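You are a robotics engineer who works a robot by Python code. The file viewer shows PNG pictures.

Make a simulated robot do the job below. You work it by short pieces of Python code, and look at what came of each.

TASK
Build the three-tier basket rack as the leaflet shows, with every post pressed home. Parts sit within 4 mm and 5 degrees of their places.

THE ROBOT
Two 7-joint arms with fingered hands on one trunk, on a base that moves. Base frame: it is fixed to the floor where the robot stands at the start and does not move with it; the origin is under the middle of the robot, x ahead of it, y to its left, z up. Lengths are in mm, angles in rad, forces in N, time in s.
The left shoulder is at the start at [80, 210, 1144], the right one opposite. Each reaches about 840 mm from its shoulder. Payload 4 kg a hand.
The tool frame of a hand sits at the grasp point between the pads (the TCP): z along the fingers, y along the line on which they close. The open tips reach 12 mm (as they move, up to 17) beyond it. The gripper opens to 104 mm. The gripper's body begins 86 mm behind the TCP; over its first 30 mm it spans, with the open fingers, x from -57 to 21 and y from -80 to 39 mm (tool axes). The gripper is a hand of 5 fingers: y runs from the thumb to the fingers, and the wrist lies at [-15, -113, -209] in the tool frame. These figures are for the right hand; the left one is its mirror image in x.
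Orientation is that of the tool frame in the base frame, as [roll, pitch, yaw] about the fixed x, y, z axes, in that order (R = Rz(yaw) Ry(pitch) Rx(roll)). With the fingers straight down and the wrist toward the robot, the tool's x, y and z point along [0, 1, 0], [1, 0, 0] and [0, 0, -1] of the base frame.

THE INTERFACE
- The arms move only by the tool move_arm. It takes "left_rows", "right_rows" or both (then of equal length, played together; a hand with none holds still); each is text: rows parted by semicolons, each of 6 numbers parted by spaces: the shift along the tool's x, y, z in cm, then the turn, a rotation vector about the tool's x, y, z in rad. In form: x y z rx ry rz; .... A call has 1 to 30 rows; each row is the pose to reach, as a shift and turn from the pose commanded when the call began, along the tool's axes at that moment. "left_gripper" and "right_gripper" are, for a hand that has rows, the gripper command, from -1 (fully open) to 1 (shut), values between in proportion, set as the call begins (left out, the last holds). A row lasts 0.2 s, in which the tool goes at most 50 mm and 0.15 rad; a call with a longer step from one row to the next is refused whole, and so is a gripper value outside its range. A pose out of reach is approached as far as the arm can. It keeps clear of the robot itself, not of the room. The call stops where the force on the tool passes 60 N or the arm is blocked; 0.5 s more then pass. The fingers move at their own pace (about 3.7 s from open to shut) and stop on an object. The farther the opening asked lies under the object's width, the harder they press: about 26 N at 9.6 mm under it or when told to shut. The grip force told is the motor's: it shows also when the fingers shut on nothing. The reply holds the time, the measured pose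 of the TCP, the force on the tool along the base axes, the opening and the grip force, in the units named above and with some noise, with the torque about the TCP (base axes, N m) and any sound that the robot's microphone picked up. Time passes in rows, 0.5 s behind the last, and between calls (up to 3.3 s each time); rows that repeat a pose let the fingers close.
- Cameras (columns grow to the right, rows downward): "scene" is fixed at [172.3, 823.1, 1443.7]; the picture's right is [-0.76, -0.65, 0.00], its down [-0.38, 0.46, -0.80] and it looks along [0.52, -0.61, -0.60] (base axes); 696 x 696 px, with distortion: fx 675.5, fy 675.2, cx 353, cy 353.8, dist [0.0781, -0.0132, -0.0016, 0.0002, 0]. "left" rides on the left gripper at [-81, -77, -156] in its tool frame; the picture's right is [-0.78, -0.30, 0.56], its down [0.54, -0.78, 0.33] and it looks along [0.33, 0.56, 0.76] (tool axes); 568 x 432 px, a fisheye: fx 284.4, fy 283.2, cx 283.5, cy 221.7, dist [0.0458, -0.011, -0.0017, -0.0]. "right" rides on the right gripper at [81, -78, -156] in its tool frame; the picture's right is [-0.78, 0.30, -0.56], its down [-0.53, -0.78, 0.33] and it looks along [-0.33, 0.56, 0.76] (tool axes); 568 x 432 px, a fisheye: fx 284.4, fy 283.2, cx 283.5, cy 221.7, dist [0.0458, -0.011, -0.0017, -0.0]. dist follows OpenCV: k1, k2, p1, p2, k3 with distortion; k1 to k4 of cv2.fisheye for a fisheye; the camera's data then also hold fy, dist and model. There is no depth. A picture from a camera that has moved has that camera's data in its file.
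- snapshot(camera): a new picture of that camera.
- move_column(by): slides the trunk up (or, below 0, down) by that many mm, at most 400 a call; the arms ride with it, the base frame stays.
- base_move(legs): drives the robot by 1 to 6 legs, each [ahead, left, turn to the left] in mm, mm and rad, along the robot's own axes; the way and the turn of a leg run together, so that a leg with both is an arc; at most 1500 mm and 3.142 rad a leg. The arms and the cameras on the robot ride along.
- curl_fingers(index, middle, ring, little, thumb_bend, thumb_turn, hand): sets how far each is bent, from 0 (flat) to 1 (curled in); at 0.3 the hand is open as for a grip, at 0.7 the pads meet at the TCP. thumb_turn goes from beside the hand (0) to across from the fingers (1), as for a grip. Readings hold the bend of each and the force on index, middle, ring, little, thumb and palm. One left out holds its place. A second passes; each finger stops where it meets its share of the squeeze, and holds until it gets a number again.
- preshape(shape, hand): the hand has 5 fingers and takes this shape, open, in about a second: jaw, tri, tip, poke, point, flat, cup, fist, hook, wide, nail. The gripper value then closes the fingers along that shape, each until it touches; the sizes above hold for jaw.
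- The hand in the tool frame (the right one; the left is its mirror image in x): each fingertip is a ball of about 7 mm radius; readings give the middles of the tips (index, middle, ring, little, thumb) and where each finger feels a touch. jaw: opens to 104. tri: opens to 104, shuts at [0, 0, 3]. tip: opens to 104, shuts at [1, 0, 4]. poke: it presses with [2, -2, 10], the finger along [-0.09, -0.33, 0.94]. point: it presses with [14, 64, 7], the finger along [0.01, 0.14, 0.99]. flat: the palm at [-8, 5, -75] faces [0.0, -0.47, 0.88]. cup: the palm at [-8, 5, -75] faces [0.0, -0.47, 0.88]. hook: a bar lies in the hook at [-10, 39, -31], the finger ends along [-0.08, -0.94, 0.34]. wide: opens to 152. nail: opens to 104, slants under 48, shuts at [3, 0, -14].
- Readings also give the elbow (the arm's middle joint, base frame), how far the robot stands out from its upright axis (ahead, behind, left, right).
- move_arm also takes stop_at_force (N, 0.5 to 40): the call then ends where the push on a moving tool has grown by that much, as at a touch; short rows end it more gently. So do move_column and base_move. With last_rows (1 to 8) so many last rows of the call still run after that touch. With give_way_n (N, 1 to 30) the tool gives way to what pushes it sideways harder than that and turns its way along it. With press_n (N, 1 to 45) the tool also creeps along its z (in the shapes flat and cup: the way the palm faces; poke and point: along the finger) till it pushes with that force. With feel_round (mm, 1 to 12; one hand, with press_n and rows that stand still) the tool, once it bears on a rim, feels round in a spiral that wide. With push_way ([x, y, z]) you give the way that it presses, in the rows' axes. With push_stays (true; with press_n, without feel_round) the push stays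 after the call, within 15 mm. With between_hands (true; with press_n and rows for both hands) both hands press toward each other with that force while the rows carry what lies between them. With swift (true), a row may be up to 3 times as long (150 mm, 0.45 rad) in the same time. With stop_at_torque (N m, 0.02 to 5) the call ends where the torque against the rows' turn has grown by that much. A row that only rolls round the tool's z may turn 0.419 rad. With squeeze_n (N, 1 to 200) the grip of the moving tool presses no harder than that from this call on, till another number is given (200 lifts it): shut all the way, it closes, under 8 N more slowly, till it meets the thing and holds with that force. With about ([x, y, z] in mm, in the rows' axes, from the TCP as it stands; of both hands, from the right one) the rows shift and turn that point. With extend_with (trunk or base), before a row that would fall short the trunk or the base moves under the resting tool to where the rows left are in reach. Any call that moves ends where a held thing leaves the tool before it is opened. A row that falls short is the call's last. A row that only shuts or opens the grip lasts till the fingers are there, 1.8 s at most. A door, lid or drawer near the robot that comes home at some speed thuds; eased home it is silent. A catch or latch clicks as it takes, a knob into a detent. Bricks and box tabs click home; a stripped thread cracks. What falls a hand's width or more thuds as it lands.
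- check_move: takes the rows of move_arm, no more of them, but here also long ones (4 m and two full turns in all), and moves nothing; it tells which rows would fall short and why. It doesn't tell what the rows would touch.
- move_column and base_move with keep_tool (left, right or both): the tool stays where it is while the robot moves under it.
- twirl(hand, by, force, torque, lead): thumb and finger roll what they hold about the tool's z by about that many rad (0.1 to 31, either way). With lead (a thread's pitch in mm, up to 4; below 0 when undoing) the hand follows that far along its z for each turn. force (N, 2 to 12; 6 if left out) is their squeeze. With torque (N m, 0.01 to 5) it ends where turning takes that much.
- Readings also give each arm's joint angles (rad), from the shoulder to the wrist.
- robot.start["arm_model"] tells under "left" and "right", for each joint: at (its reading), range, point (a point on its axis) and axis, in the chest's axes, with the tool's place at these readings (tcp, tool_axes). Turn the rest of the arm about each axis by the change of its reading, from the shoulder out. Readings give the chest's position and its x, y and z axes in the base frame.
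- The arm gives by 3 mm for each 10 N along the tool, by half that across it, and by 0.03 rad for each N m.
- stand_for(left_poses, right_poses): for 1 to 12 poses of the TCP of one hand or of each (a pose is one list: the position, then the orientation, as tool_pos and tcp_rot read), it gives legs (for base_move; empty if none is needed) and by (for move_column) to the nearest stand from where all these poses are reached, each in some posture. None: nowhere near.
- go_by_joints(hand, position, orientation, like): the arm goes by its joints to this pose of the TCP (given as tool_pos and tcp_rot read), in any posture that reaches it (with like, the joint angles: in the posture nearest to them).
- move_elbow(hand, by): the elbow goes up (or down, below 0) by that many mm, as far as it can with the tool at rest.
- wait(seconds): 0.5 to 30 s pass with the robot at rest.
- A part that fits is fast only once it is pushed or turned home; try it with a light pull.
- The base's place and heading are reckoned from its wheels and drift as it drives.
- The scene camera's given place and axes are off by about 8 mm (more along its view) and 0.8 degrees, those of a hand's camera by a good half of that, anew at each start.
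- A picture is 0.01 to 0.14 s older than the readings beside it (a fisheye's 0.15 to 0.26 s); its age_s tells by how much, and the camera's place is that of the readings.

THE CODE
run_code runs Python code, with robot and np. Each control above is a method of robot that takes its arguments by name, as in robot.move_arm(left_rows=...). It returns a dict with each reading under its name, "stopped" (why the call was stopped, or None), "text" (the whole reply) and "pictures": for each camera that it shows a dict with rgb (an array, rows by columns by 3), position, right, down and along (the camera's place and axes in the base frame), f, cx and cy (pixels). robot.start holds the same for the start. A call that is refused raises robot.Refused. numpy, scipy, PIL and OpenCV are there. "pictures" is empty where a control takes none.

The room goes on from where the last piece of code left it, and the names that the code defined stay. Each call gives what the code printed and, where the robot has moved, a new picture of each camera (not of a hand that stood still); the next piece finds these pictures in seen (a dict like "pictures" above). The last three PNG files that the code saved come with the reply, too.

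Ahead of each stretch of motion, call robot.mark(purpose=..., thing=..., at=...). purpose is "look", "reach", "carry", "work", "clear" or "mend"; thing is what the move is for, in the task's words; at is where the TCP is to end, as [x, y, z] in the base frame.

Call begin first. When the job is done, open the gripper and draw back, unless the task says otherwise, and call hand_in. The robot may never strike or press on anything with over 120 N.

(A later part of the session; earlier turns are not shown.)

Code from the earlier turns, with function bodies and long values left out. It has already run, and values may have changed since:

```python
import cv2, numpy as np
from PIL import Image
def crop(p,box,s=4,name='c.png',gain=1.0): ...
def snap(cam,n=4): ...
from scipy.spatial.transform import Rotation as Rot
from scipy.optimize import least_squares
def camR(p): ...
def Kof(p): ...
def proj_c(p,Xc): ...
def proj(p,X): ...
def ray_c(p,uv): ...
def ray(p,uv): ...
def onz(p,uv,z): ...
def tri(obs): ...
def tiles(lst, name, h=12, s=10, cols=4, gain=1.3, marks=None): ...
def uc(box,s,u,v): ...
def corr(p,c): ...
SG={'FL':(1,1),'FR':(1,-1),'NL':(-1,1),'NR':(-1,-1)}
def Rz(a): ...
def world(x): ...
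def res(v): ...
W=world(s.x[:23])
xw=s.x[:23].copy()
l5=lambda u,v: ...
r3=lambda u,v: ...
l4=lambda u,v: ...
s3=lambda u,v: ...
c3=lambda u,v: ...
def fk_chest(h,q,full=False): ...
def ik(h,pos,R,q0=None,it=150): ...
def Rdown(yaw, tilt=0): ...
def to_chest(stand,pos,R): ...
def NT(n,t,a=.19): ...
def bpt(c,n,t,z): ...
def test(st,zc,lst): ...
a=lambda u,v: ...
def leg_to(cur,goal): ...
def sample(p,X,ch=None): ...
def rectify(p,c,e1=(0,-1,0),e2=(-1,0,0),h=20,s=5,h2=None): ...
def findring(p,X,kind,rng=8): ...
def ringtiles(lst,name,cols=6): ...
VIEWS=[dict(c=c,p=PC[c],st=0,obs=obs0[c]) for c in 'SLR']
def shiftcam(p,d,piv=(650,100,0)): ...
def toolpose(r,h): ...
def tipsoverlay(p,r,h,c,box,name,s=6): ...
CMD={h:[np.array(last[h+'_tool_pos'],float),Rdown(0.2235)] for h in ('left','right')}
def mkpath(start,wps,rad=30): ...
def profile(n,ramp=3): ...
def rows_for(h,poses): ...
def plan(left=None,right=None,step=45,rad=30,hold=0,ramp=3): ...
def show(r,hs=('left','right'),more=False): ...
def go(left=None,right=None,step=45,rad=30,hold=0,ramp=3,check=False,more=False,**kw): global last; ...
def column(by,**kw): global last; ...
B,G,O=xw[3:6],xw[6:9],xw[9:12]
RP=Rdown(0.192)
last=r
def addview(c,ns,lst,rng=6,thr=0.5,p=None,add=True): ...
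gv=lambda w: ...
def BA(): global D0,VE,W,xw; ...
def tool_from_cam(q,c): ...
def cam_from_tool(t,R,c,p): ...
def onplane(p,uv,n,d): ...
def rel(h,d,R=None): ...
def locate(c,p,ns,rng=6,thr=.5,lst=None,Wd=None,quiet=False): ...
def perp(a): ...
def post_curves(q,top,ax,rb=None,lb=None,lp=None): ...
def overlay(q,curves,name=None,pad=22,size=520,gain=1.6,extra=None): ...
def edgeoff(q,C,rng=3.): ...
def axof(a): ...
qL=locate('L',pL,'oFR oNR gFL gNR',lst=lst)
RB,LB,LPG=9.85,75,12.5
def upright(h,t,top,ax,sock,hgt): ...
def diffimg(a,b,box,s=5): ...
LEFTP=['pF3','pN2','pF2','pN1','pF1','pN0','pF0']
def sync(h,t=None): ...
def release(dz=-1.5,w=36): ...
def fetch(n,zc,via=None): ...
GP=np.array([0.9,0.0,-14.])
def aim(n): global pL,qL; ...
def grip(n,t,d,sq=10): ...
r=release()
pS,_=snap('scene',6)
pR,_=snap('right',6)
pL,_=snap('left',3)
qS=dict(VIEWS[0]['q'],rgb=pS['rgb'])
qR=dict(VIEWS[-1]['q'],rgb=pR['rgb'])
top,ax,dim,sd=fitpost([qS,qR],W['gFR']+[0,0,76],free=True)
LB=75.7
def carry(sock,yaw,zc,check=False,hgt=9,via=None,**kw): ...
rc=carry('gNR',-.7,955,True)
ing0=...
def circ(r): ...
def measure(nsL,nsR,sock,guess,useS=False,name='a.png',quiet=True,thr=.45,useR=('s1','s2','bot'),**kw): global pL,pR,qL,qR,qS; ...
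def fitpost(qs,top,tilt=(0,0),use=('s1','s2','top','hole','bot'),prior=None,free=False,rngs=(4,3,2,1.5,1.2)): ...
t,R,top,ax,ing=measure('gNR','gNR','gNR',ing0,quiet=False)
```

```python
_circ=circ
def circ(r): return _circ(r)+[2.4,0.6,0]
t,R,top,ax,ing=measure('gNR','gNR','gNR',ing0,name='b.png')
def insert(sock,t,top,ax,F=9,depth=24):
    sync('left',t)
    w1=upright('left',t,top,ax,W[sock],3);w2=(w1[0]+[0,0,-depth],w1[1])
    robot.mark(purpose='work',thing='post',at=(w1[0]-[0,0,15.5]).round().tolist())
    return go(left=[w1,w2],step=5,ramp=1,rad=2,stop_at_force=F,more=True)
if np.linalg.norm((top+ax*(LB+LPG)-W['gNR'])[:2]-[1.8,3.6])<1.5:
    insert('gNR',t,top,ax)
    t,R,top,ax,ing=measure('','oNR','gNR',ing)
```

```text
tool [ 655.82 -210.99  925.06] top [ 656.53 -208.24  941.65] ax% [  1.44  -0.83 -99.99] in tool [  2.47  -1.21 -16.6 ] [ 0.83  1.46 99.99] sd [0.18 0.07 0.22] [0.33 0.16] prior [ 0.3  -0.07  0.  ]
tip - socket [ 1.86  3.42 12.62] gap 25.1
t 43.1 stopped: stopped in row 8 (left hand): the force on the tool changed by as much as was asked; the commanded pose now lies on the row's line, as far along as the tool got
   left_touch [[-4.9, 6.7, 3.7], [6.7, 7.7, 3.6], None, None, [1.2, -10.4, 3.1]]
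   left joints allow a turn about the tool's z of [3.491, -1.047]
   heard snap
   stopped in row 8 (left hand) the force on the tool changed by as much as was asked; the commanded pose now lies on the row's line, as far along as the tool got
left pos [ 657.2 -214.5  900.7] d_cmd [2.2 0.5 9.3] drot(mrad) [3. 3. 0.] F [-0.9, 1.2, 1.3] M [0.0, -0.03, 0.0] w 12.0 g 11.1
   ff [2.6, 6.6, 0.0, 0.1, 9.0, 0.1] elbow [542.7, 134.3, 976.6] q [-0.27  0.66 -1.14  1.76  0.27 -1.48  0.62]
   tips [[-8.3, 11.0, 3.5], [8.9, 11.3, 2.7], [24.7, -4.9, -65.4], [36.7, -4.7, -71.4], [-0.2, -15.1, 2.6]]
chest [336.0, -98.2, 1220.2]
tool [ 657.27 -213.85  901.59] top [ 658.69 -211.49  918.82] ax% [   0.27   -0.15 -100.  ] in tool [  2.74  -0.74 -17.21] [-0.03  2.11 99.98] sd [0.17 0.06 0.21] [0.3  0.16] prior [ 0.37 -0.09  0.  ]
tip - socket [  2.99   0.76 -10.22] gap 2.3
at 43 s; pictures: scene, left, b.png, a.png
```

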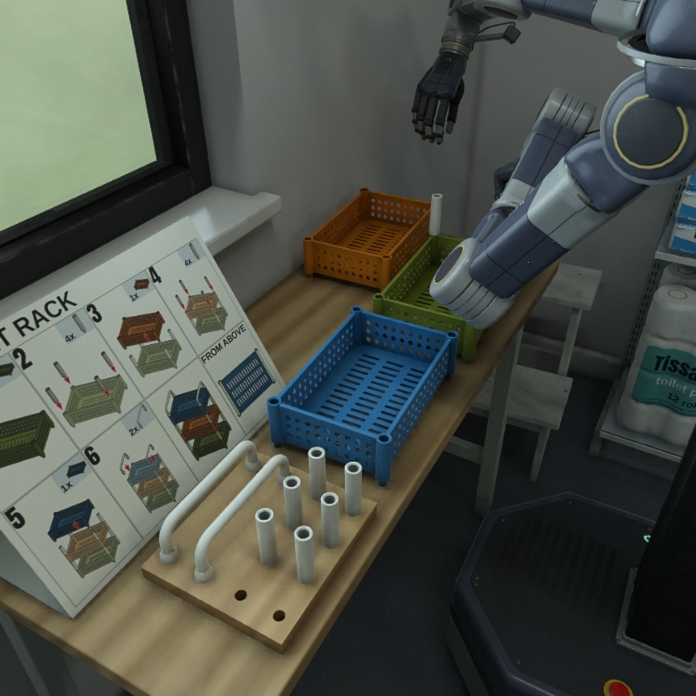

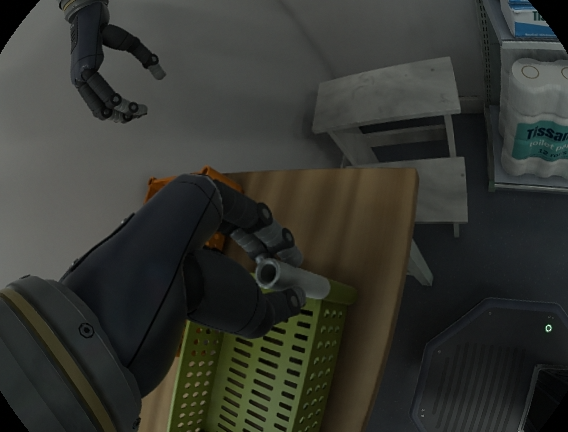

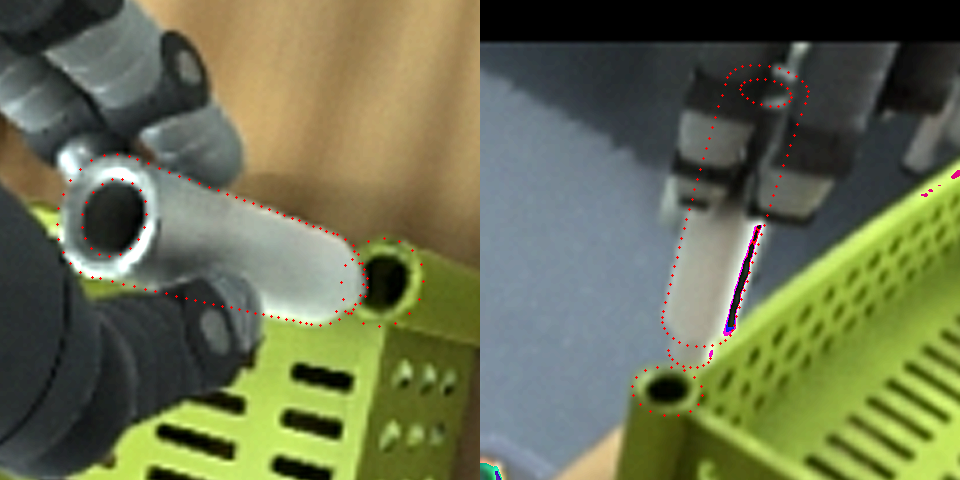

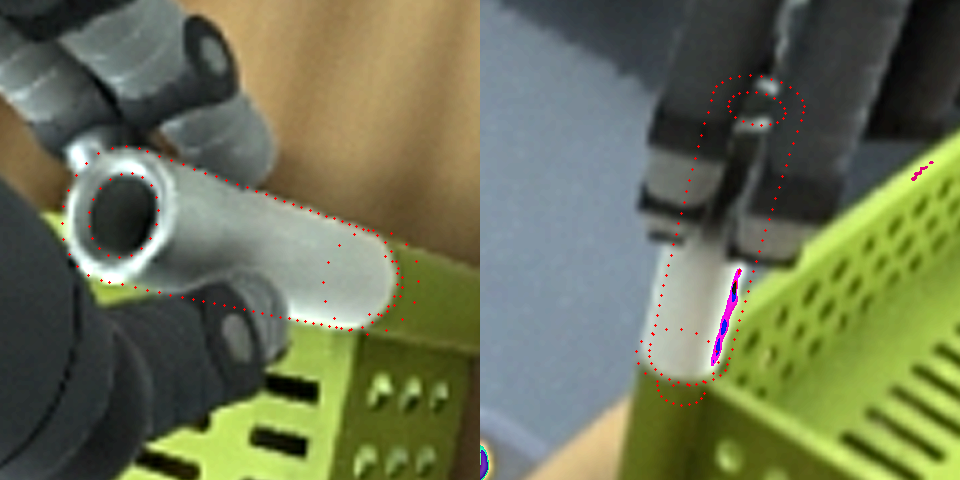

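```python
def overlay(q,curves,name=None,pad=22,size=520):
    U=[proj(q,c) for c in curves];A=np.vstack(U);c=(A.min(0)+A.max(0))/2;h=(A.max(0)-A.min(0)).max()/2+pad;s=size/(2*h)
    M=np.array([[s,0,size/2-s*c[0]],[0,s,size/2-s*c[1]]]);im=cv2.warpAffine(q['rgb'],M,(size,size),flags=cv2.INTER_CUBIC)
    im=np.clip(im*float(min(3,max(1,235/np.percentile(im,99)))),0,255).astype(np.uint8)
    for u in U:
        for w in u@M[:,:2].T+M[:,2]: cv2.circle(im,(int(round(w[0])),int(round(w[1]))),1,(255,0,0),-1)
    if name: Image.fromarray(im).save(name)
    return im
def pull(d=3.5):
    r=go(left=[rel('left',[0,0,d])],step=4,ramp=1,hold=2);return r['left_mean force'][2]
f=pull()
if f<-0.5:
    r=release()
    if r['left_width']>27:
        fetch('pN2',955)
        GP=np.array([2.0,0.0,-14.])
        t,d=aim('pN2')
        if np.abs(d[:2]).max()<7: grip('pN2',t,d)
def greenpose(levels,qs=None,quiet=False):
    # levels: dict corner -> (dz,kind); planar fit of the rack from the fixed views
    global W,G
    obs=[];lst=[]
    for q,ks in qs:
        for k in ks.split():
            dz,kind=levels[k];X=W['g'+k]+[0,0,dz];Y,uv,sc=findring(q,X,kind,6);lst.append((q,Y,k+' %.2f'%sc));print(k,(Y-X)[:2],round(sc,2),end=' | ')
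            if sc>.45: obs.append((q,k,dz,uv))
        print()
    def res(g): return np.concatenate([(proj(q,bpt(g,SG[k][0]*xw[0]/2,SG[k][1]*xw[1]/2,xw[2]+dz))[0]-uv)/.4 for q,k,dz,uv in obs]+[(g-xw[6:9])/[3,3,.02]])
    s=least_squares(res,xw[6:9],x_scale=[1,1,.01],loss='soft_l1');print('shift',(s.x-xw[6:9])*[1,1,1e3],'res',(s.fun*.4).round(1));ringtiles(lst,'c.png');return s.x
qS=dict(VIEWS[0]['q'],rgb=snap('scene',5)[0]['rgb']);qR0=VIEWS[-1]['q'];qR=dict(qR0,rgb=snap('right',5)[0]['rgb'])
g=greenpose(dict(FR=(76.3,'p'),NR=(76.3,'p'),FL=(0,'g'),NL=(0,'g')),[(qS,'FR NR FL NL'),(qR,'FR NR FL NL')])
```

```text
t 43.8 stopped: None
   left_mean force [0.0, 0.24, -1.14]
   left_touch [[-3.9, 7.3, 2.4], [6.1, 7.7, 3.5], None, None, [0.7, -10.1, 2.8]]
   right_mean force [0.11, 0.19, 0.36]
   left joints allow a turn about the tool's z of [3.491, -1.047]
left pos [ 654.9 -214.   902.7] d_cmd [-2.3  0.5 -1.5] drot(mrad) [3. 3. 0.] F [-0.1, 0.8, -1.4] M [-0.01, -0.03, -0.04] w 13.8 g 6.8
   ff [1.8, 5.6, 0.0, 0.0, 6.5, 0.1] elbow [542.0, 131.7, 974.6] q [-0.27  0.66 -1.13  1.76  0.27 -1.48  0.62]
chest [336.1, -98.1, 1220.2]
t 44.9 stopped: None
   left_mean force [0.03, -0.44, -0.25]
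   right_mean force [-0.31, -0.16, 0.27]
   left joints allow a turn about the tool's z of [3.491, -1.047]
left pos [ 656.5 -214.7  900.5] d_cmd [-0.7 -0.2 -2.2] drot(mrad) [3. 3. 0.] F [0.1, 0.2, 0.0] M [-0.02, -0.01, 0.03] w 30.4 g 0.1
   ff [0.1, 0.0, 0.0, 0.1, 0.1, 0.0] elbow [541.3, 138.0, 978.0] q [-0.27  0.66 -1.14  1.76  0.27 -1.48  0.62]
chest [336.0, -98.2, 1220.3]
t 48.1 stopped: None
   left hand out of reach, approached as far as the arm can row 10 (row 10: the arm would meet the robot's body; short by 27.0 mm and 0.035 rad)
   left joints allow a turn about the tool's z of [4.363, 0.0]
left pos [596.1  74.2 942.8] d_cmd [  85.6 -427.2   68.6] drot(mrad) [   1.   13. -535.] F [-0.6, 0.3, 0.3] M [0.03, -0.02, 0.02] w 29.7 g 0.1
   ff [0.0, 0.0, 0.0, 0.1, 0.1, 0.0] elbow [304.0, 50.4, 935.2] q [ 0.8  -0.28 -0.92  2.52  0.09 -1.79 -0.49]
chest [335.9, -98.1, 1220.2]
post [4. 4. 0.] -1.0 move [ -81.38  429.7  -104.86]
FR [-0.5   2.25] 0.64 | NR [0.75 1.75] 0.27 | FL [0.25 0.75] 0.69 | NL [0.25 0.75] 0.7 | 
FR [1.  1.5] 0.82 | NR [1.25 1.  ] 0.81 | FL [0.75 1.25] 0.31 | NL [1.75 1.5 ] 0.47 | 
shift [0.73 1.1  2.  ] res [-0.4 -0.4 -0.3  0.1 -0.2 -0.  -0.1  0.  -0.1 -0.1 -0.6 -0.3  0.1  0.1  0. ]
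at 48 s; pictures: scene, left, c.png
```

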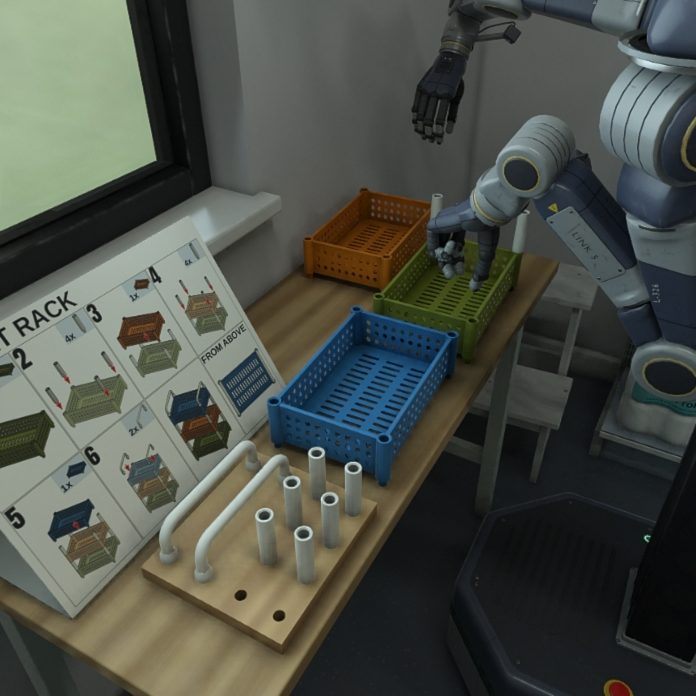

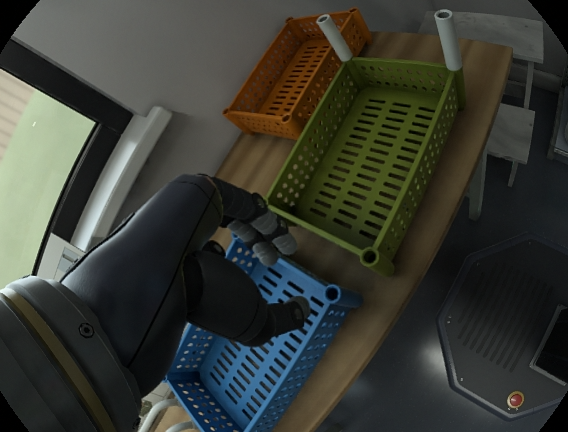

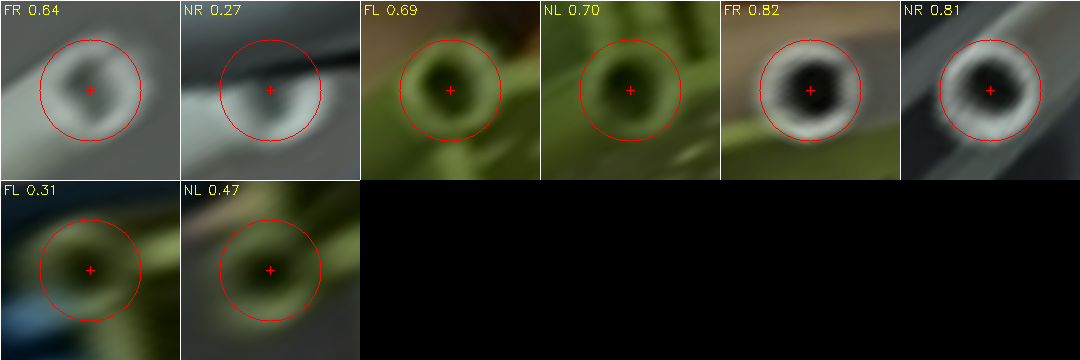

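```python
xw[6:9]=g;W=world(xw);G=xw[6:9]
def probe(h):
    out=[]
    for row in ('0 0 0 0 0 0','100 0 0 0 0 0','0 100 0 0 0 0'):
        r=robot.check_move(**{h+'_rows':row});k=[k for k in r if 'fingertips' in k]
        if not k: print(r['text']);return None
        out.append(np.array(r[k[0]],float))
    ex=(out[1]-out[0]).mean(0)/1000;ey=(out[2]-out[0]).mean(0)/1000;U,_,Vt=np.linalg.svd(np.array([ex,ey,np.cross(ex,ey)]).T);R=U@Vt
    return (out[0]-np.array(last[h+'_fingertips'])@R.T).mean(0),R
for h in ('left','right'):
    pr=probe(h);t,R=toolpose(last,h)
    if pr: print(h,pr[0],t,Rot.from_matrix(pr[1]@R.T).as_rotvec()*1000,Rot.from_matrix(pr[1]@CMD[h][1].T).as_rotvec()*1000)
```

```text
left [596.07  73.4  943.12] [596.1  74.2 942.8] [-2.28 -0.46  2.87] [  -1.17   11.65 -531.93]
right [ 919.32 -345.49  964.02] [ 920.1 -346.9  962.9] [-0.26 -1.88 -1.22] [1.75 1.54 0.17]
at 48 s; pictures: scene
```

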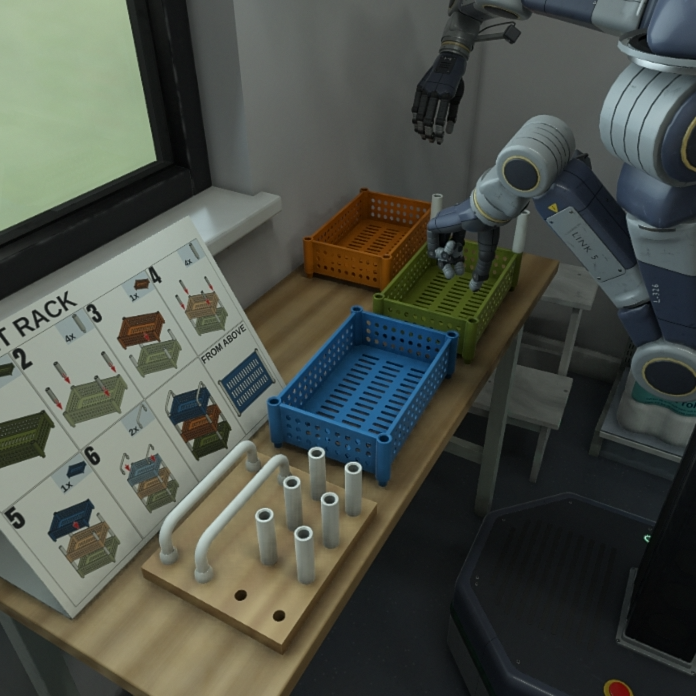

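```python
def resync(*hs):
    for h in hs: CMD[h]=list(probe(h))
def ok(r): return not r['stopped'] and not any('out of reach' in k for k in r)
def safe(left=None,right=None,**kw):
    pk={k:kw[k] for k in ('step','rad','hold','ramp') if k in kw}
    Pn=plan(left,right,**pk);rc=robot.check_move(**{h+'_rows':rows_for(h,v) for h,v in Pn.items()})
    if 'every row is in reach' not in rc['text']: print(rc['text']);raise RuntimeError('path not in reach; nothing moved')
    r=go(left,right,**kw)
    if not ok(r): raise RuntimeError('move ended short')
    return r
def fetch(n,zc=None,via=None):
    resync('left');p=CMD['left'][0];h=W[n]-RP@[2,0,0]+[0,0,22]
    robot.mark(purpose='reach',thing='post',at=(W[n]-[0,0,14]).round().tolist())
    return safe(left=([([p[0],p[1],zc],CMD['left'][1])] if zc else [])+(via or [])+[([h[0],h[1],915],RP),(h,RP)],rad=60,left_gripper=gv(30))
def grip(n,t,d,sq=10):
    resync('left')
    go(left=[rel('left',[d[0],d[1],-12]),rel('left',d)],step=18,ramp=2)
    r=go(left=[rel('left',[0,0,0])],left_gripper=1,squeeze_n=sq,more=True);LEFTP.remove(n);return r
fetch('pN2',via=[([665,215,945],Rdown(0))])
t,d=aim('pN2')
if np.abs(d[:2]).max()<7: grip('pN2',t,d)
```

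```text
t 52.0 stopped: None
   left joints allow a turn about the tool's z of [2.618, -4.363]
left pos [510.3 499.2 874.4] d_cmd [-0.6 -0.2  0.2] drot(mrad) [-2.  0. -6.] F [-0.7, 0.2, -0.4] M [0.01, -0.01, 0.0] w 29.7 g 0.0
   ff [0.1, 0.0, 0.0, 0.0, 0.0, 0.1] elbow [336.3, 233.7, 943.5] q [ 1.54  0.45 -0.36  1.59  0.77 -1.7  -1.  ]
chest [334.4, -96.9, 1219.3]
post [0.25 0.5  0.  ] 0.7476484179496765 move [  1.86   1.12 -36.28]
t 53.1 stopped: None
   left joints allow a turn about the tool's z of [2.443, -4.363]
left pos [511.2 500.1 838.4] d_cmd [-1.4 -0.3  0.6] drot(mrad) [-4. -0. -6.] F [-0.3, -0.4, 0.3] M [0.0, 0.01, 0.0] w 29.7 g 0.2
   ff [0.0, 0.0, 0.1, 0.1, 0.0, 0.0] elbow [338.5, 220.9, 937.1] q [ 1.53  0.4  -0.36  1.52  0.74 -1.61 -1.08]
chest [334.5, -96.9, 1219.3]
t 54.8 stopped: None
   left_mean force [0.15, -0.02, -0.11]
   left_touch [[-5.8, 7.1, 5.3], [4.7, 7.8, 4.2], None, None, [0.5, -9.4, 3.3]]
   right_mean force [0.01, -0.04, -0.12]
   left joints allow a turn about the tool's z of [2.443, -4.363]
left pos [512.  500.4 839.1] d_cmd [-0.6  0.   1.3] drot(mrad) [-2.  0. -6.] F [0.5, -0.1, 0.7] M [-0.01, 0.0, 0.01] w 9.8 g 7.7
   ff [4.8, 4.0, 0.0, 0.1, 7.6, 0.1] elbow [338.5, 220.9, 937.1] q [ 1.54  0.4  -0.36  1.52  0.74 -1.61 -1.08]
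   tips [[-9.0, 9.7, 5.4], [8.9, 11.8, 3.8], [24.8, -6.9, -61.5], [35.8, -8.2, -67.1], [0.5, -16.2, 2.9]]
chest [334.5, -97.0, 1219.3]
at 55 s; pictures: scene, left
```

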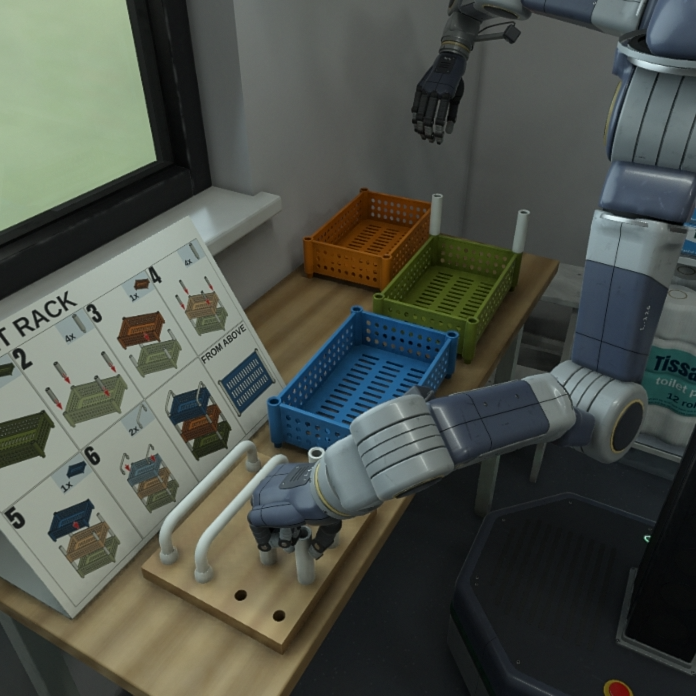

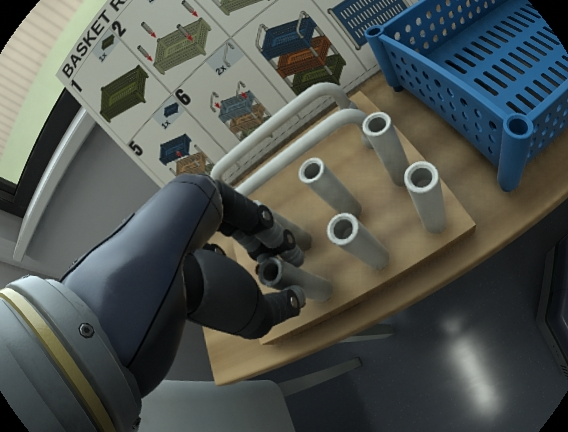

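```python
def carry(sock,yaw,zc,check=False,hgt=8,via=None,z0=965,**kw):
    resync('left');p=CMD['left'][0];Rn=Rdown(yaw);h=W[sock]-Rn@[2.3,0,0]+[0,0,LB+LPG-14+hgt]
    w=[([p[0],p[1],z0],CMD['left'][1])]+(via or [])+[([h[0],h[1],zc],Rn),(h,Rn)]
    if check: return go(left=w,rad=30,check=True)
    robot.mark(purpose='carry',thing='post',at=(W[sock]+[0,0,62]).round().tolist())
    return safe(left=w,rad=30,more=True,**kw)
def insert(sock,t,top,ax,F=9,depth=24):
    resync('left')
    w1=upright('left',t,top,ax,W[sock],3);w2=(w1[0]+[0,0,-depth],w1[1])
    robot.mark(purpose='work',thing='post',at=(w1[0]-[0,0,15.5]).round().tolist())
    r=go(left=[w1,w2],step=5,ramp=1,rad=2,stop_at_force=F,more=True);resync('left');return r
carry('gFL',0.19,950)
ing0=(np.array([2.3,-.5,-14.]),np.array([0,0,1.]))
_=measure('gFL oNL','','gFL',ing0,quiet=False)
t,R,top,ax,ing=measure('gFL oNL','gFL gNL','gFL',ing0,useS=True,quiet=False,thr=.3)
```

```text
t 59.6 stopped: None
   left_touch [[-4.2, 6.6, 4.4], [6.3, 7.6, 3.6], None, None, [0.5, -9.5, 3.1]]
   left joints allow a turn about the tool's z of [4.014, -0.524]
left pos [751.9  66.9 924.3] d_cmd [-1.7  0.5  1.3] drot(mrad) [-2.  0. -4.] F [0.1, -0.1, -0.9] M [0.04, -0.01, -0.03] w 9.4 g 10.1
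   ff [6.0, 4.6, 0.0, 0.1, 9.4, 0.1] elbow [451.2, 202.8, 944.9] q [ 0.35  0.44 -0.97  1.99 -0.01 -1.7   0.63]
   tips [[-9.0, 9.7, 5.4], [9.1, 11.3, 2.9], [24.9, -5.0, -64.9], [36.7, -5.9, -71.2], [-0.9, -14.5, 3.4]]
chest [335.2, -98.1, 1219.3]
L gFL [-0.5   1.75] 0.67 | L oNL [-1.25  2.5 ] 0.85 | 
  fix [ 0.8 -1.  -1.   1.4  1.8 -0.9] res [-0.   0.2  0.2 -0.4]
tool [753.47  64.65 923.76] top [754.15  67.33 936.69] ax% [ -3.65   2.33 -99.91] in tool [  2.48   1.16 -12.94] [ 3.25 -3.16 99.9 ] sd [0.13 0.18 0.28] [0.24 0.3 ] prior [-0.5   0.3   0.03]
tip - socket [-2.23  0.75  7.74] gap 20.2
L gFL [-0.5   1.75] 0.67 | L oNL [-1.25  2.5 ] 0.85 | 
  fix [ 0.8 -1.  -1.   1.4  1.8 -0.9] res [-0.   0.2  0.2 -0.4]
R gFL [-1.5 -6. ] 0.36 | R gNL [ 1.   -4.25] 0.43 | 
  fix [ 0.8 -0.1 -0.2  0.8  2.4  1.5] res [ 0.7  0.1 -0.2 -0.2]
tool [753.47  64.65 923.76] top [753.69  66.71 937.81] ax% [ -2.63   3.67 -99.9 ] in tool [  1.94   0.59 -14.05] [ 4.38 -1.91 99.89] sd [0.11 0.15 0.2 ] [0.23 0.29] prior [-0.18  0.66  0.03]
tip - socket [-1.8   1.3   8.86] gap 21.3
at 60 s; pictures: scene, left, a.png
```

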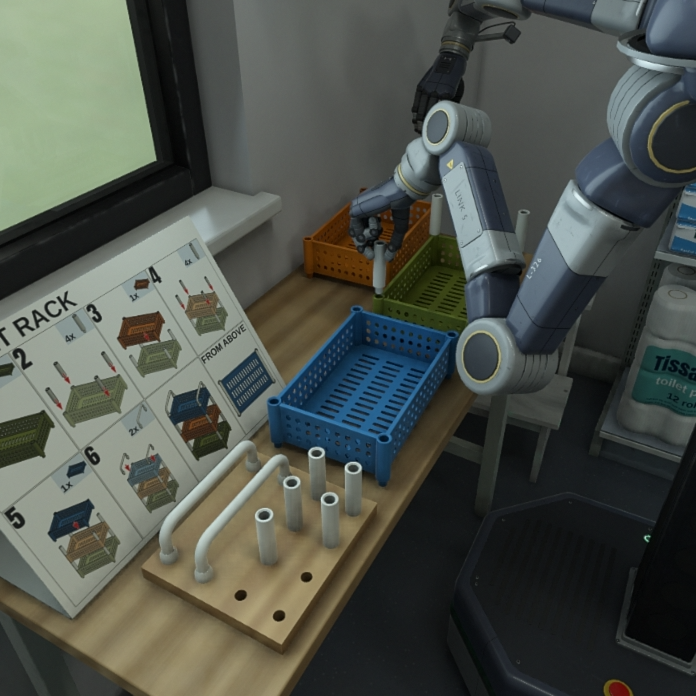

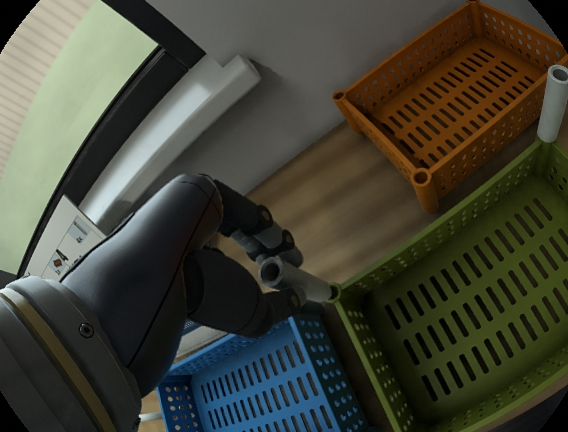

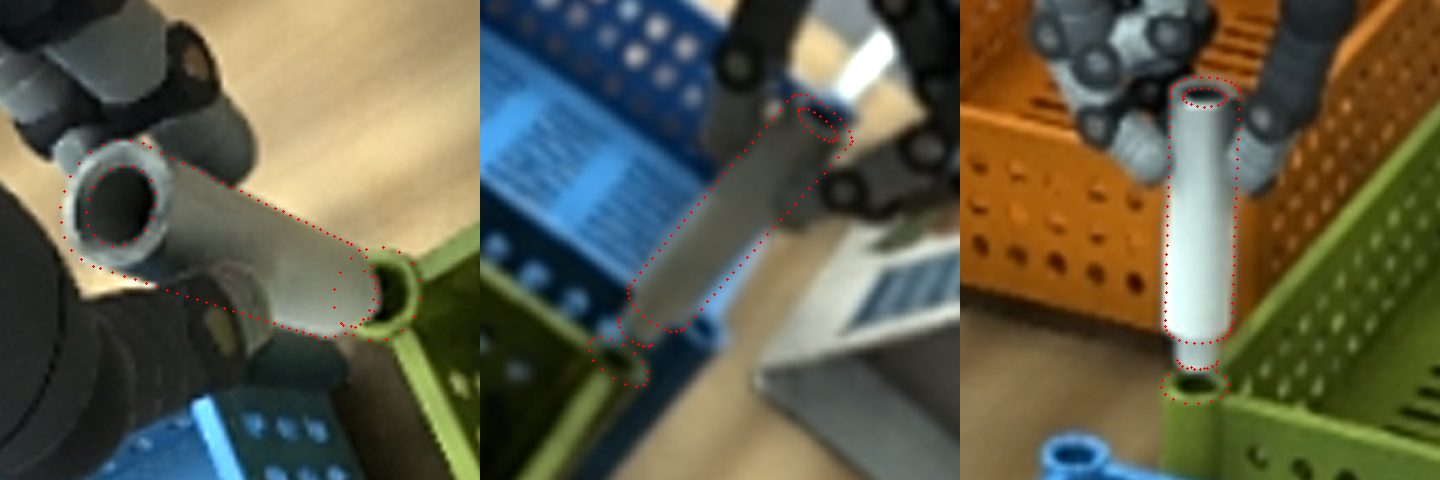

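```python
LPG=14
r=insert('gFL',t,top,ax)
def finish(r,nxt,zc,via=None):
    global t,d
    if 'snap' not in str(r.get('heard','')): print('NO SNAP');return False
    f=pull()
    if f>-0.5: print('PULL WEAK');return False
    r=release()
    if r['left_width']<27: return False
    if nxt:
        fetch(nxt,zc,via);t,d=aim(nxt)
        if np.abs(d[:2]).max()<7: grip(nxt,t,d)
        else: return False
    return True
if finish(r,'pF2',965):
    qS=dict(VIEWS[0]['q'],rgb=snap('scene',5)[0]['rgb']);qR=dict(qR0,rgb=snap('right',5)[0]['rgb'])
    g=greenpose(dict(FR=(76.3,'p'),NR=(76.3,'p'),FL=(76.3,'p'),NL=(0,'g')),[(qS,'FR NR FL NL'),(qR,'FR NR NL')])
    xw[6:9]=g;W=world(xw)
    for yaw in (0.19,-.4,-.9): carry('gNL',yaw,950,check=True)
```

```text
t 62.1 stopped: stopped in row 9 (left hand): the force on the tool changed by as much as was asked; the commanded pose now lies on the row's line, as far along as the tool got
   left_touch [[-4.9, 6.9, 4.4], [5.1, 8.6, 4.3], None, None, [0.8, -10.0, 2.7]]
   left joints allow a turn about the tool's z of [4.014, -0.698]
   heard snap
   stopped in row 9 (left hand) the force on the tool changed by as much as was asked; the commanded pose now lies on the row's line, as far along as the tool got
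left pos [754.6  67.7 902.6] d_cmd [ 1.  -0.5  7.7] drot(mrad) [ 3. -0. -4.] F [1.3, -1.1, 2.5] M [0.0, 0.02, -0.01] w 8.9 g 10.1
   ff [7.0, 5.2, 0.1, 0.0, 10.2, 0.0] elbow [421.7, 190.2, 931.0] q [ 0.44  0.33 -1.02  1.98 -0.05 -1.57  0.59]
   tips [[-9.0, 9.7, 5.4], [9.6, 12.0, 4.0], [24.9, -5.0, -64.9], [36.7, -5.9, -71.2], [-0.8, -14.8, 2.8]]
chest [334.8, -98.4, 1219.3]
t 62.9 stopped: None
   left_mean force [0.02, -0.02, -1.09]
   left_touch [[-5.3, 6.9, 3.4], [6.4, 8.1, 4.5], None, None, [0.6, -10.3, 2.9]]
   right_mean force [-0.21, -0.06, -0.42]
   left joints allow a turn about the tool's z of [4.014, -0.698]
left pos [754.   68.3 904.5] d_cmd [0.7 0.1 0. ] drot(mrad) [ 3. -0. -3.] F [-0.3, -0.5, -1.1] M [0.01, -0.02, -0.01] w 8.8 g 9.5
   ff [6.4, 5.2, 0.0, 0.0, 9.9, 0.0] elbow [419.9, 191.6, 934.7] q [ 0.44  0.33 -1.01  1.99 -0.04 -1.58  0.59]
chest [335.2, -98.0, 1219.3]
t 64.0 stopped: None
   left_mean force [0.16, 0.1, -0.42]
   right_mean force [0.18, 0.3, 0.01]
   left joints allow a turn about the tool's z of [4.014, -0.698]
left pos [754.   68.8 901.9] d_cmd [ 0.7  0.6 -1.1] drot(mrad) [ 3. -0. -3.] F [-0.7, 0.7, 0.4] M [-0.02, 0.01, 0.01] w 32.1 g 0.1
   ff [0.0, 0.1, 0.0, 0.1, 0.1, 0.1] elbow [420.4, 191.4, 930.0] q [ 0.45  0.33 -1.01  1.99 -0.04 -1.57  0.59]
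chest [335.1, -98.0, 1219.4]
t 68.2 stopped: None
   left joints allow a turn about the tool's z of [2.443, -4.189]
left pos [559.4 510.7 875.2] d_cmd [-0.8  1.8  1. ] drot(mrad) [-2.  1.  1.] F [0.5, -1.3, -0.4] M [0.0, 0.01, -0.04] w 30.8 g 0.1
   ff [0.1, 0.1, 0.1, 0.0, 0.0, 0.1] elbow [342.2, 251.5, 951.6] q [ 1.44  0.51 -0.42  1.52  0.76 -1.59 -0.89]
chest [335.4, -97.1, 1219.1]
post [0.75 0.25 0.  ] 0.8130492568016052 move [  2.59  -0.22 -37.15]
t 69.5 stopped: None
   left joints allow a turn about the tool's z of [2.443, -4.014]
left pos [562.  509.2 836.9] d_cmd [-0.8  0.6  0. ] drot(mrad) [-2.  1.  1.] F [-0.8, -0.5, -1.2] M [0.02, 0.03, -0.02] w 30.8 g 0.0
   ff [0.1, 0.0, 0.0, 0.1, 0.0, 0.2] elbow [344.1, 237.8, 939.9] q [ 1.44  0.46 -0.43  1.45  0.73 -1.5  -0.96]
chest [335.5, -97.2, 1219.1]
t 71.2 stopped: None
   left_mean force [-0.08, -0.08, 0.19]
   left_touch [[-5.2, 8.9, 4.0], [5.3, 8.0, 3.7], None, None, [0.9, -9.8, 2.7]]
   right_mean force [-0.21, -0.01, 0.24]
   left joints allow a turn about the tool's z of [2.443, -4.014]
left pos [562.  509.3 837. ] d_cmd [-0.8  0.7  0.1] drot(mrad) [-2.  1.  1.] F [0.6, 0.0, 0.2] M [0.03, 0.02, 0.01] w 12.5 g 7.5
   ff [3.2, 4.3, 0.0, 0.0, 6.6, 0.0] elbow [344.1, 237.8, 939.9] q [ 1.44  0.46 -0.43  1.45  0.73 -1.5  -0.96]
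   tips [[-9.2, 12.3, 4.0], [8.1, 12.3, 4.1], [25.3, -6.8, -60.8], [35.4, -7.0, -67.0], [0.1, -16.2, 3.1]]
chest [335.5, -97.2, 1219.1]
FR [-1.25  3.  ] 0.72 | NR [-1.25  2.5 ] 0.66 | FL [-2.    2.75] 0.69 | NL [-0.75  0.25] 0.77 | 
FR [0.75 1.  ] 0.86 | NR [1.25 0.  ] 0.81 | NL [0.5  0.75] 0.47 | 
shift [-0.02  0.77  4.23] res [-0.2 -0.6 -0.4 -0.7  0.  -0.7 -0.2 -0.1 -0.1 -0.3  0.  -0.4 -0.5 -0.2 -0.   0.1  0.1]
17 left hand would fall short: row 11, 12, 13, 14, 15, 16, 17 (row 11: the arm would meet the robot's body; short by 7.0 mm and 0.0 rad; another posture of the arm reaches the last pose; with extend_with the robot looks for a place from which the rows are in reach)
left fingertips at the last pose, as now bent (base frame): [[612.0, 22.0, 921.0], [609.0, 39.0, 921.0], [587.0, 52.0, 986.0], [585.0, 63.0, 992.0], [583.0, 26.0, 922.0]]
17 left hand would fall short: row 13, 14, 15, 16, 17 (row 13: the arm would meet the robot's body; short by 27.0 mm and 0.035 rad; another posture of the arm reaches the last pose; with extend_with the robot looks for a place from which the rows are in reach)
left fingertips at the last pose, as now bent (base frame): [[605.0, 16.0, 921.0], [611.0, 32.0, 921.0], [600.0, 55.0, 986.0], [605.0, 65.0, 992.0], [582.0, 35.0, 922.0]]
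17 every row is in reach
left fingertips at the last pose, as now bent (base frame): [[597.0, 14.0, 921.0], [610.0, 25.0, 921.0], [611.0, 51.0, 986.0], [620.0, 57.0, 992.0], [586.0, 42.0, 922.0]]
at 71 s; pictures: scene, left, c.png
```

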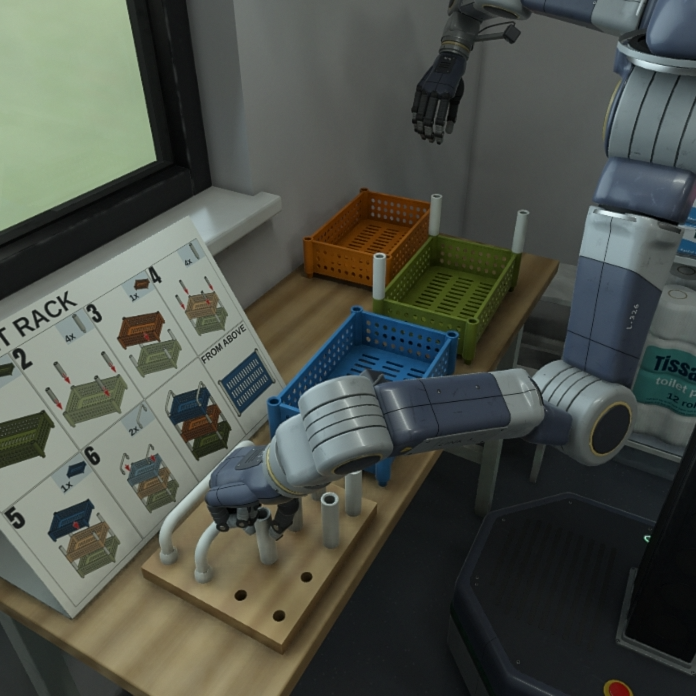

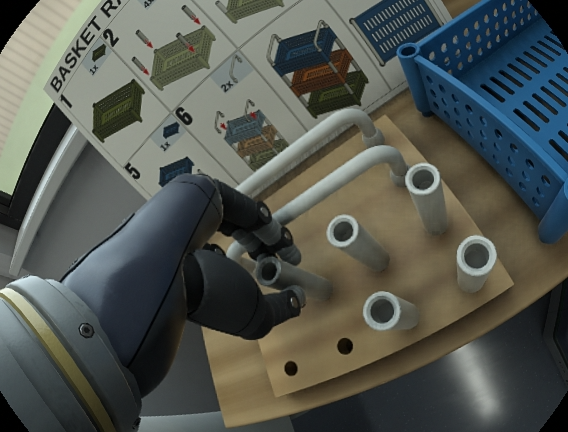

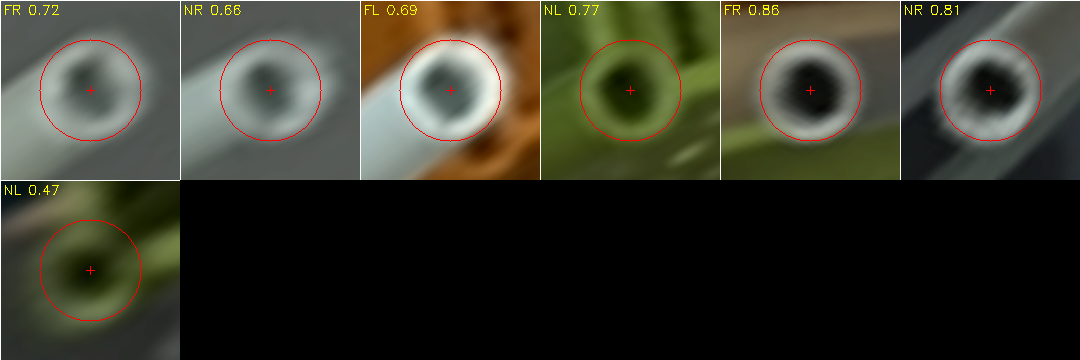

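```python
resync('left');p=CMD['left'][0];Rn=Rdown(-1.25);h=W['gNL']
go(left=[([p[0],p[1],965],RP),([h[0],h[1],950],Rn),([h[0],h[1],893],Rn)],check=True)
carry('gNL',-1.25,950)
ing0=(np.array([2.3,-.5,-15.]),np.array([0,0,1.]))
_=measure('gNL','','gNL',ing0,quiet=False)
t,R,top,ax,ing=measure('gNL','gNL oNR','gNL',ing0,quiet=False,thr=.4)
```

```text
18 every row is in reach
left fingertips at the last pose, as now bent (base frame): [[593.0, 17.0, 889.0], [609.0, 22.0, 889.0], [620.0, 46.0, 954.0], [630.0, 49.0, 960.0], [593.0, 46.0, 890.0]]
t 75.2 stopped: None
   left_touch [[-5.0, 7.6, 3.9], [5.2, 7.8, 3.5], None, None, [-0.1, -9.7, 3.1]]
   left joints allow a turn about the tool's z of [3.491, -1.745]
left pos [595.9  27.8 927. ] d_cmd [ 0.6 -2.6  2.5] drot(mrad) [1. 2. 1.] F [-0.3, -1.1, -0.2] M [-0.03, -0.03, -0.01] w 11.3 g 9.8
   ff [3.9, 4.9, 0.0, 0.0, 9.0, 0.0] elbow [366.5, 266.8, 959.5] q [ 1.18  0.49 -1.54  2.24  1.02 -1.65 -0.6 ]
   tips [[-9.6, 10.6, 4.1], [9.1, 10.1, 3.8], [24.8, -4.2, -66.1], [37.7, -6.1, -71.1], [-0.4, -15.1, 3.2]]
chest [336.1, -98.1, 1218.9]
L gNL [1.25 0.  ] 0.66 | 
  fix [ 0.7 -0.1 -0.1  0.2  1.1 -0.3] res [ 0.2 -0. ]
tool [594.86  28.95 925.97] top [597.41  28.81 941.85] ax% [ -3.75   4.13 -99.84] in tool [  2.34   0.91 -15.89] [-2.   -4.91 99.86] sd [0.19 0.1  0.27] [0.39 0.23] prior [-0.09 -0.02  0.  ]
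tip - socket [-3.4   1.41 11.45] gap 25.4
L gNL [1.25 0.  ] 0.66 | 
  fix [ 0.7 -0.1 -0.1  0.2  1.1 -0.3] res [ 0.2 -0. ]
R gNL [ 0.75 -1.  ] 0.46 | R oNR [ 0.   -1.75] 0.83 | 
  fix [ 0.4 -0.7  0.3  1.   0.6 -0.9] res [-0.2  0.1  0.2 -0.2]
tool [594.86  28.95 925.97] top [597.28  28.85 942.08] ax% [ -3.68   4.14 -99.85] in tool [  2.23   0.83 -16.11] [-1.93 -4.9  99.86] sd [0.18 0.1  0.24] [0.36 0.23] prior [ 0.04 -0.08 -0.  ]
tip - socket [-3.48  1.46 11.67] gap 25.7
at 75 s; pictures: scene, left, a.png
```

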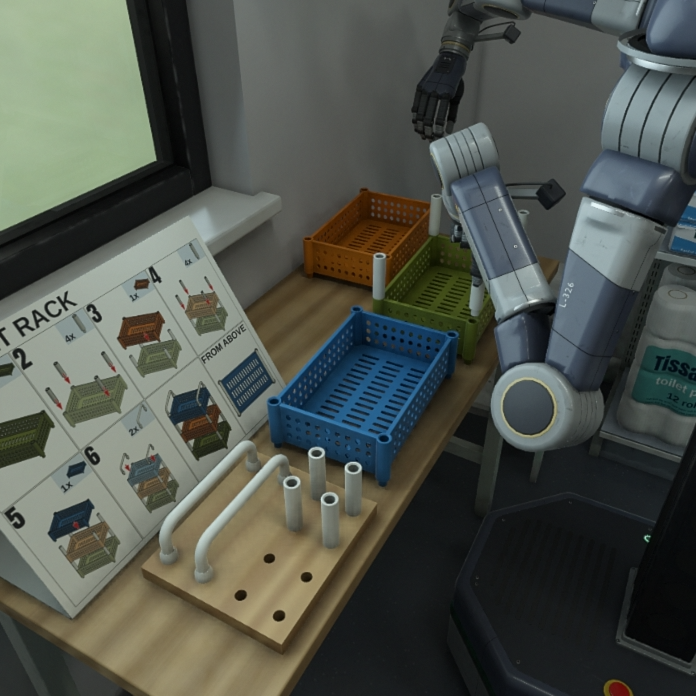

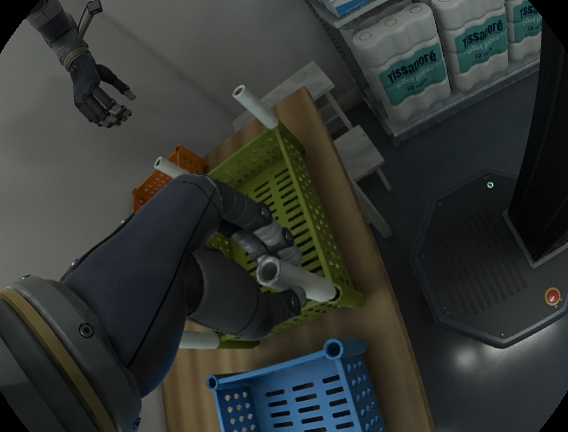

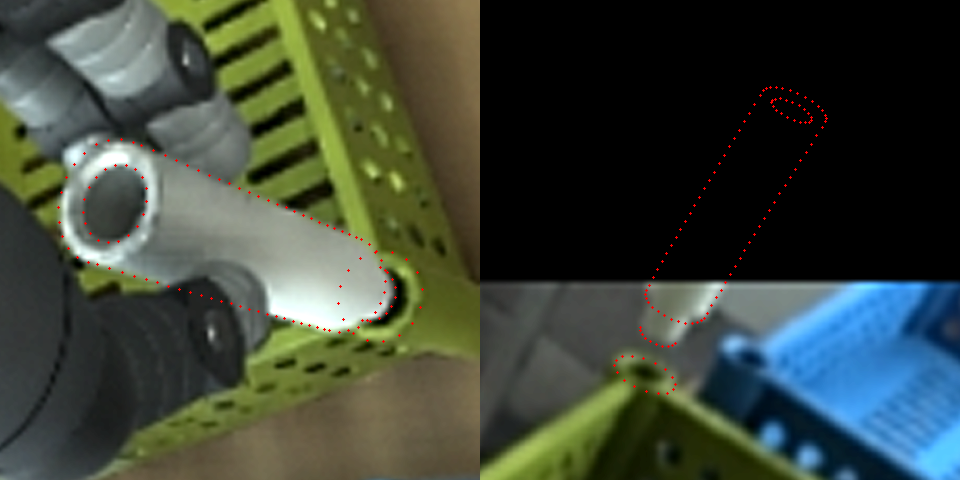

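```python
r=insert('gNL',t,top,ax)
print(finish(r,None,0))
```

```text
t 77.8 stopped: stopped in row 10 (left hand): the force on the tool changed by as much as was asked; the commanded pose now lies on the row's line, as far along as the tool got
   left_touch [[-6.0, 7.8, 4.8], [4.8, 7.9, 3.7], None, None, [-0.1, -9.7, 2.9]]
   left joints allow a turn about the tool's z of [3.665, -1.92]
   heard snap
   stopped in row 10 (left hand) the force on the tool changed by as much as was asked; the commanded pose now lies on the row's line, as far along as the tool got
left pos [596.2  28.8 900. ] d_cmd [-0.4 -2.8  7.6] drot(mrad) [-4.  4.  2.] F [-0.1, 0.2, 3.3] M [0.01, 0.01, 0.03] w 11.2 g 10.2
   ff [4.0, 5.7, 0.0, 0.0, 9.5, 0.0] elbow [327.3, 259.0, 953.7] q [ 1.46  0.46 -1.8   2.21  1.   -1.53 -0.76]
   tips [[-9.6, 10.6, 4.1], [9.1, 10.1, 3.8], [24.8, -4.2, -66.1], [37.7, -6.1, -71.1], [-0.4, -15.1, 3.2]]
chest [335.6, -98.0, 1218.8]
t 79.2 stopped: None
   left_mean force [0.38, -0.07, -1.33]
   left_touch [[-6.4, 7.5, 4.4], [4.9, 8.7, 3.8], None, None, [0.9, -9.7, 3.4]]
   right_mean force [-0.06, 0.04, 0.0]
   left joints allow a turn about the tool's z of [3.665, -1.92]
left pos [594.5  31.5 901.3] d_cmd [-2.2  0.1 -0.8] drot(mrad) [-3.  5.  2.] F [-0.5, -0.3, -1.7] M [0.05, -0.01, -0.02] w 10.9 g 10.0
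   ff [3.5, 5.7, 0.0, 0.1, 9.0, 0.0] elbow [329.0, 260.0, 953.9] q [ 1.47  0.46 -1.8   2.22  1.01 -1.53 -0.75]
chest [336.0, -98.0, 1218.9]
t 80.3 stopped: None
   left_mean force [-0.41, -0.02, -0.09]
   right_mean force [0.11, 0.08, 0.21]
   left joints allow a turn about the tool's z of [3.665, -1.92]
left pos [594.6  31.9 900.9] d_cmd [-2.1  0.5  0.3] drot(mrad) [-3.  4.  0.] F [-0.3, 0.7, 0.8] M [-0.03, 0.0, 0.03] w 32.3 g 0.1
   ff [0.0, 0.1, 0.1, 0.0, 0.1, 0.0] elbow [327.1, 260.1, 955.2] q [ 1.47  0.46 -1.8   2.21  1.01 -1.53 -0.76]
chest [335.8, -98.0, 1218.9]
True
at 80 s; pictures: scene, left
```

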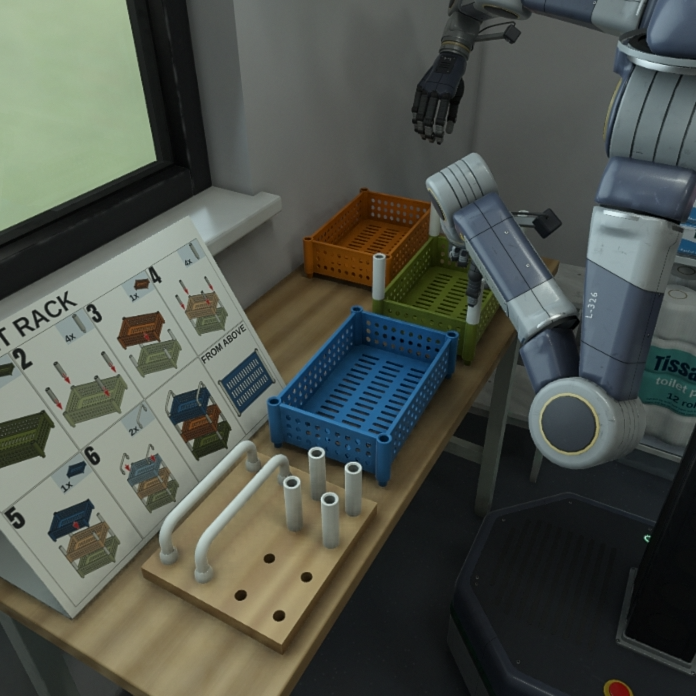

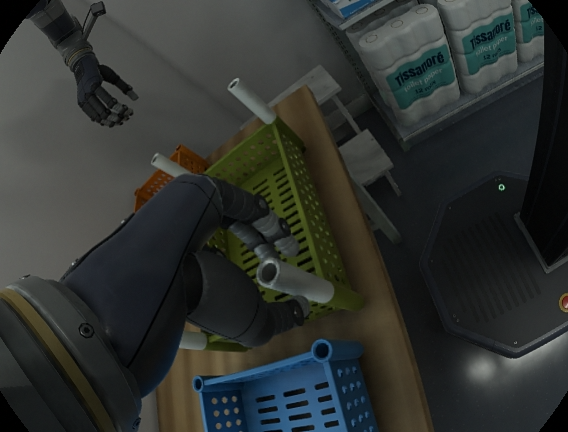

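```python
Image.fromarray(np.hstack([crop(VIEWS[0]['p'],(250,175,310,235),6,'a.png'),crop(VIEWS[4]['p'],(270,125,330,185),6,'a.png'),crop(VIEWS[5]['p'],(450,0,510,60),6,'a.png')])).save('a.png')
O=xw[9:12];print(O, [V['c'] for V in VIEWS])
resync('left','right')
RLo,RRo=Rdown(O[2]-np.pi/2),Rdown(O[2]+np.pi/2)
p=CMD['left'][0];gl=bpt(O,0,xw[1]/2,825);gr=bpt(O,0,-xw[1]/2,825)
wl=[([p[0],p[1],965],CMD['left'][1]),(gl+[0,0,130],RLo),(gl,RLo)];wr=[(gr+[0,0,70],RRo),(gr,RRo)]
go(left=wl,right=wr,check=True,rad=40);
```

```text
[ 934.56 -145.91    0.25] ['S', 'L', 'R', 'L', 'R', 'L', 'R', 'L', 'R']
14 every row is in reach
left fingertips at the last pose, as now bent (base frame): [[901.0, -51.0, 821.0], [917.0, -47.0, 821.0], [926.0, -13.0, 887.0], [936.0, -9.0, 892.0], [897.0, 0.0, 822.0]]
right fingertips at the last pose, as now bent (base frame): [[953.0, -240.0, 821.0], [969.0, -234.0, 821.0], [984.0, -230.0, 825.0], [999.0, -224.0, 837.0], [973.0, -295.0, 822.0]]
at 80 s; pictures: scene, a.png
```

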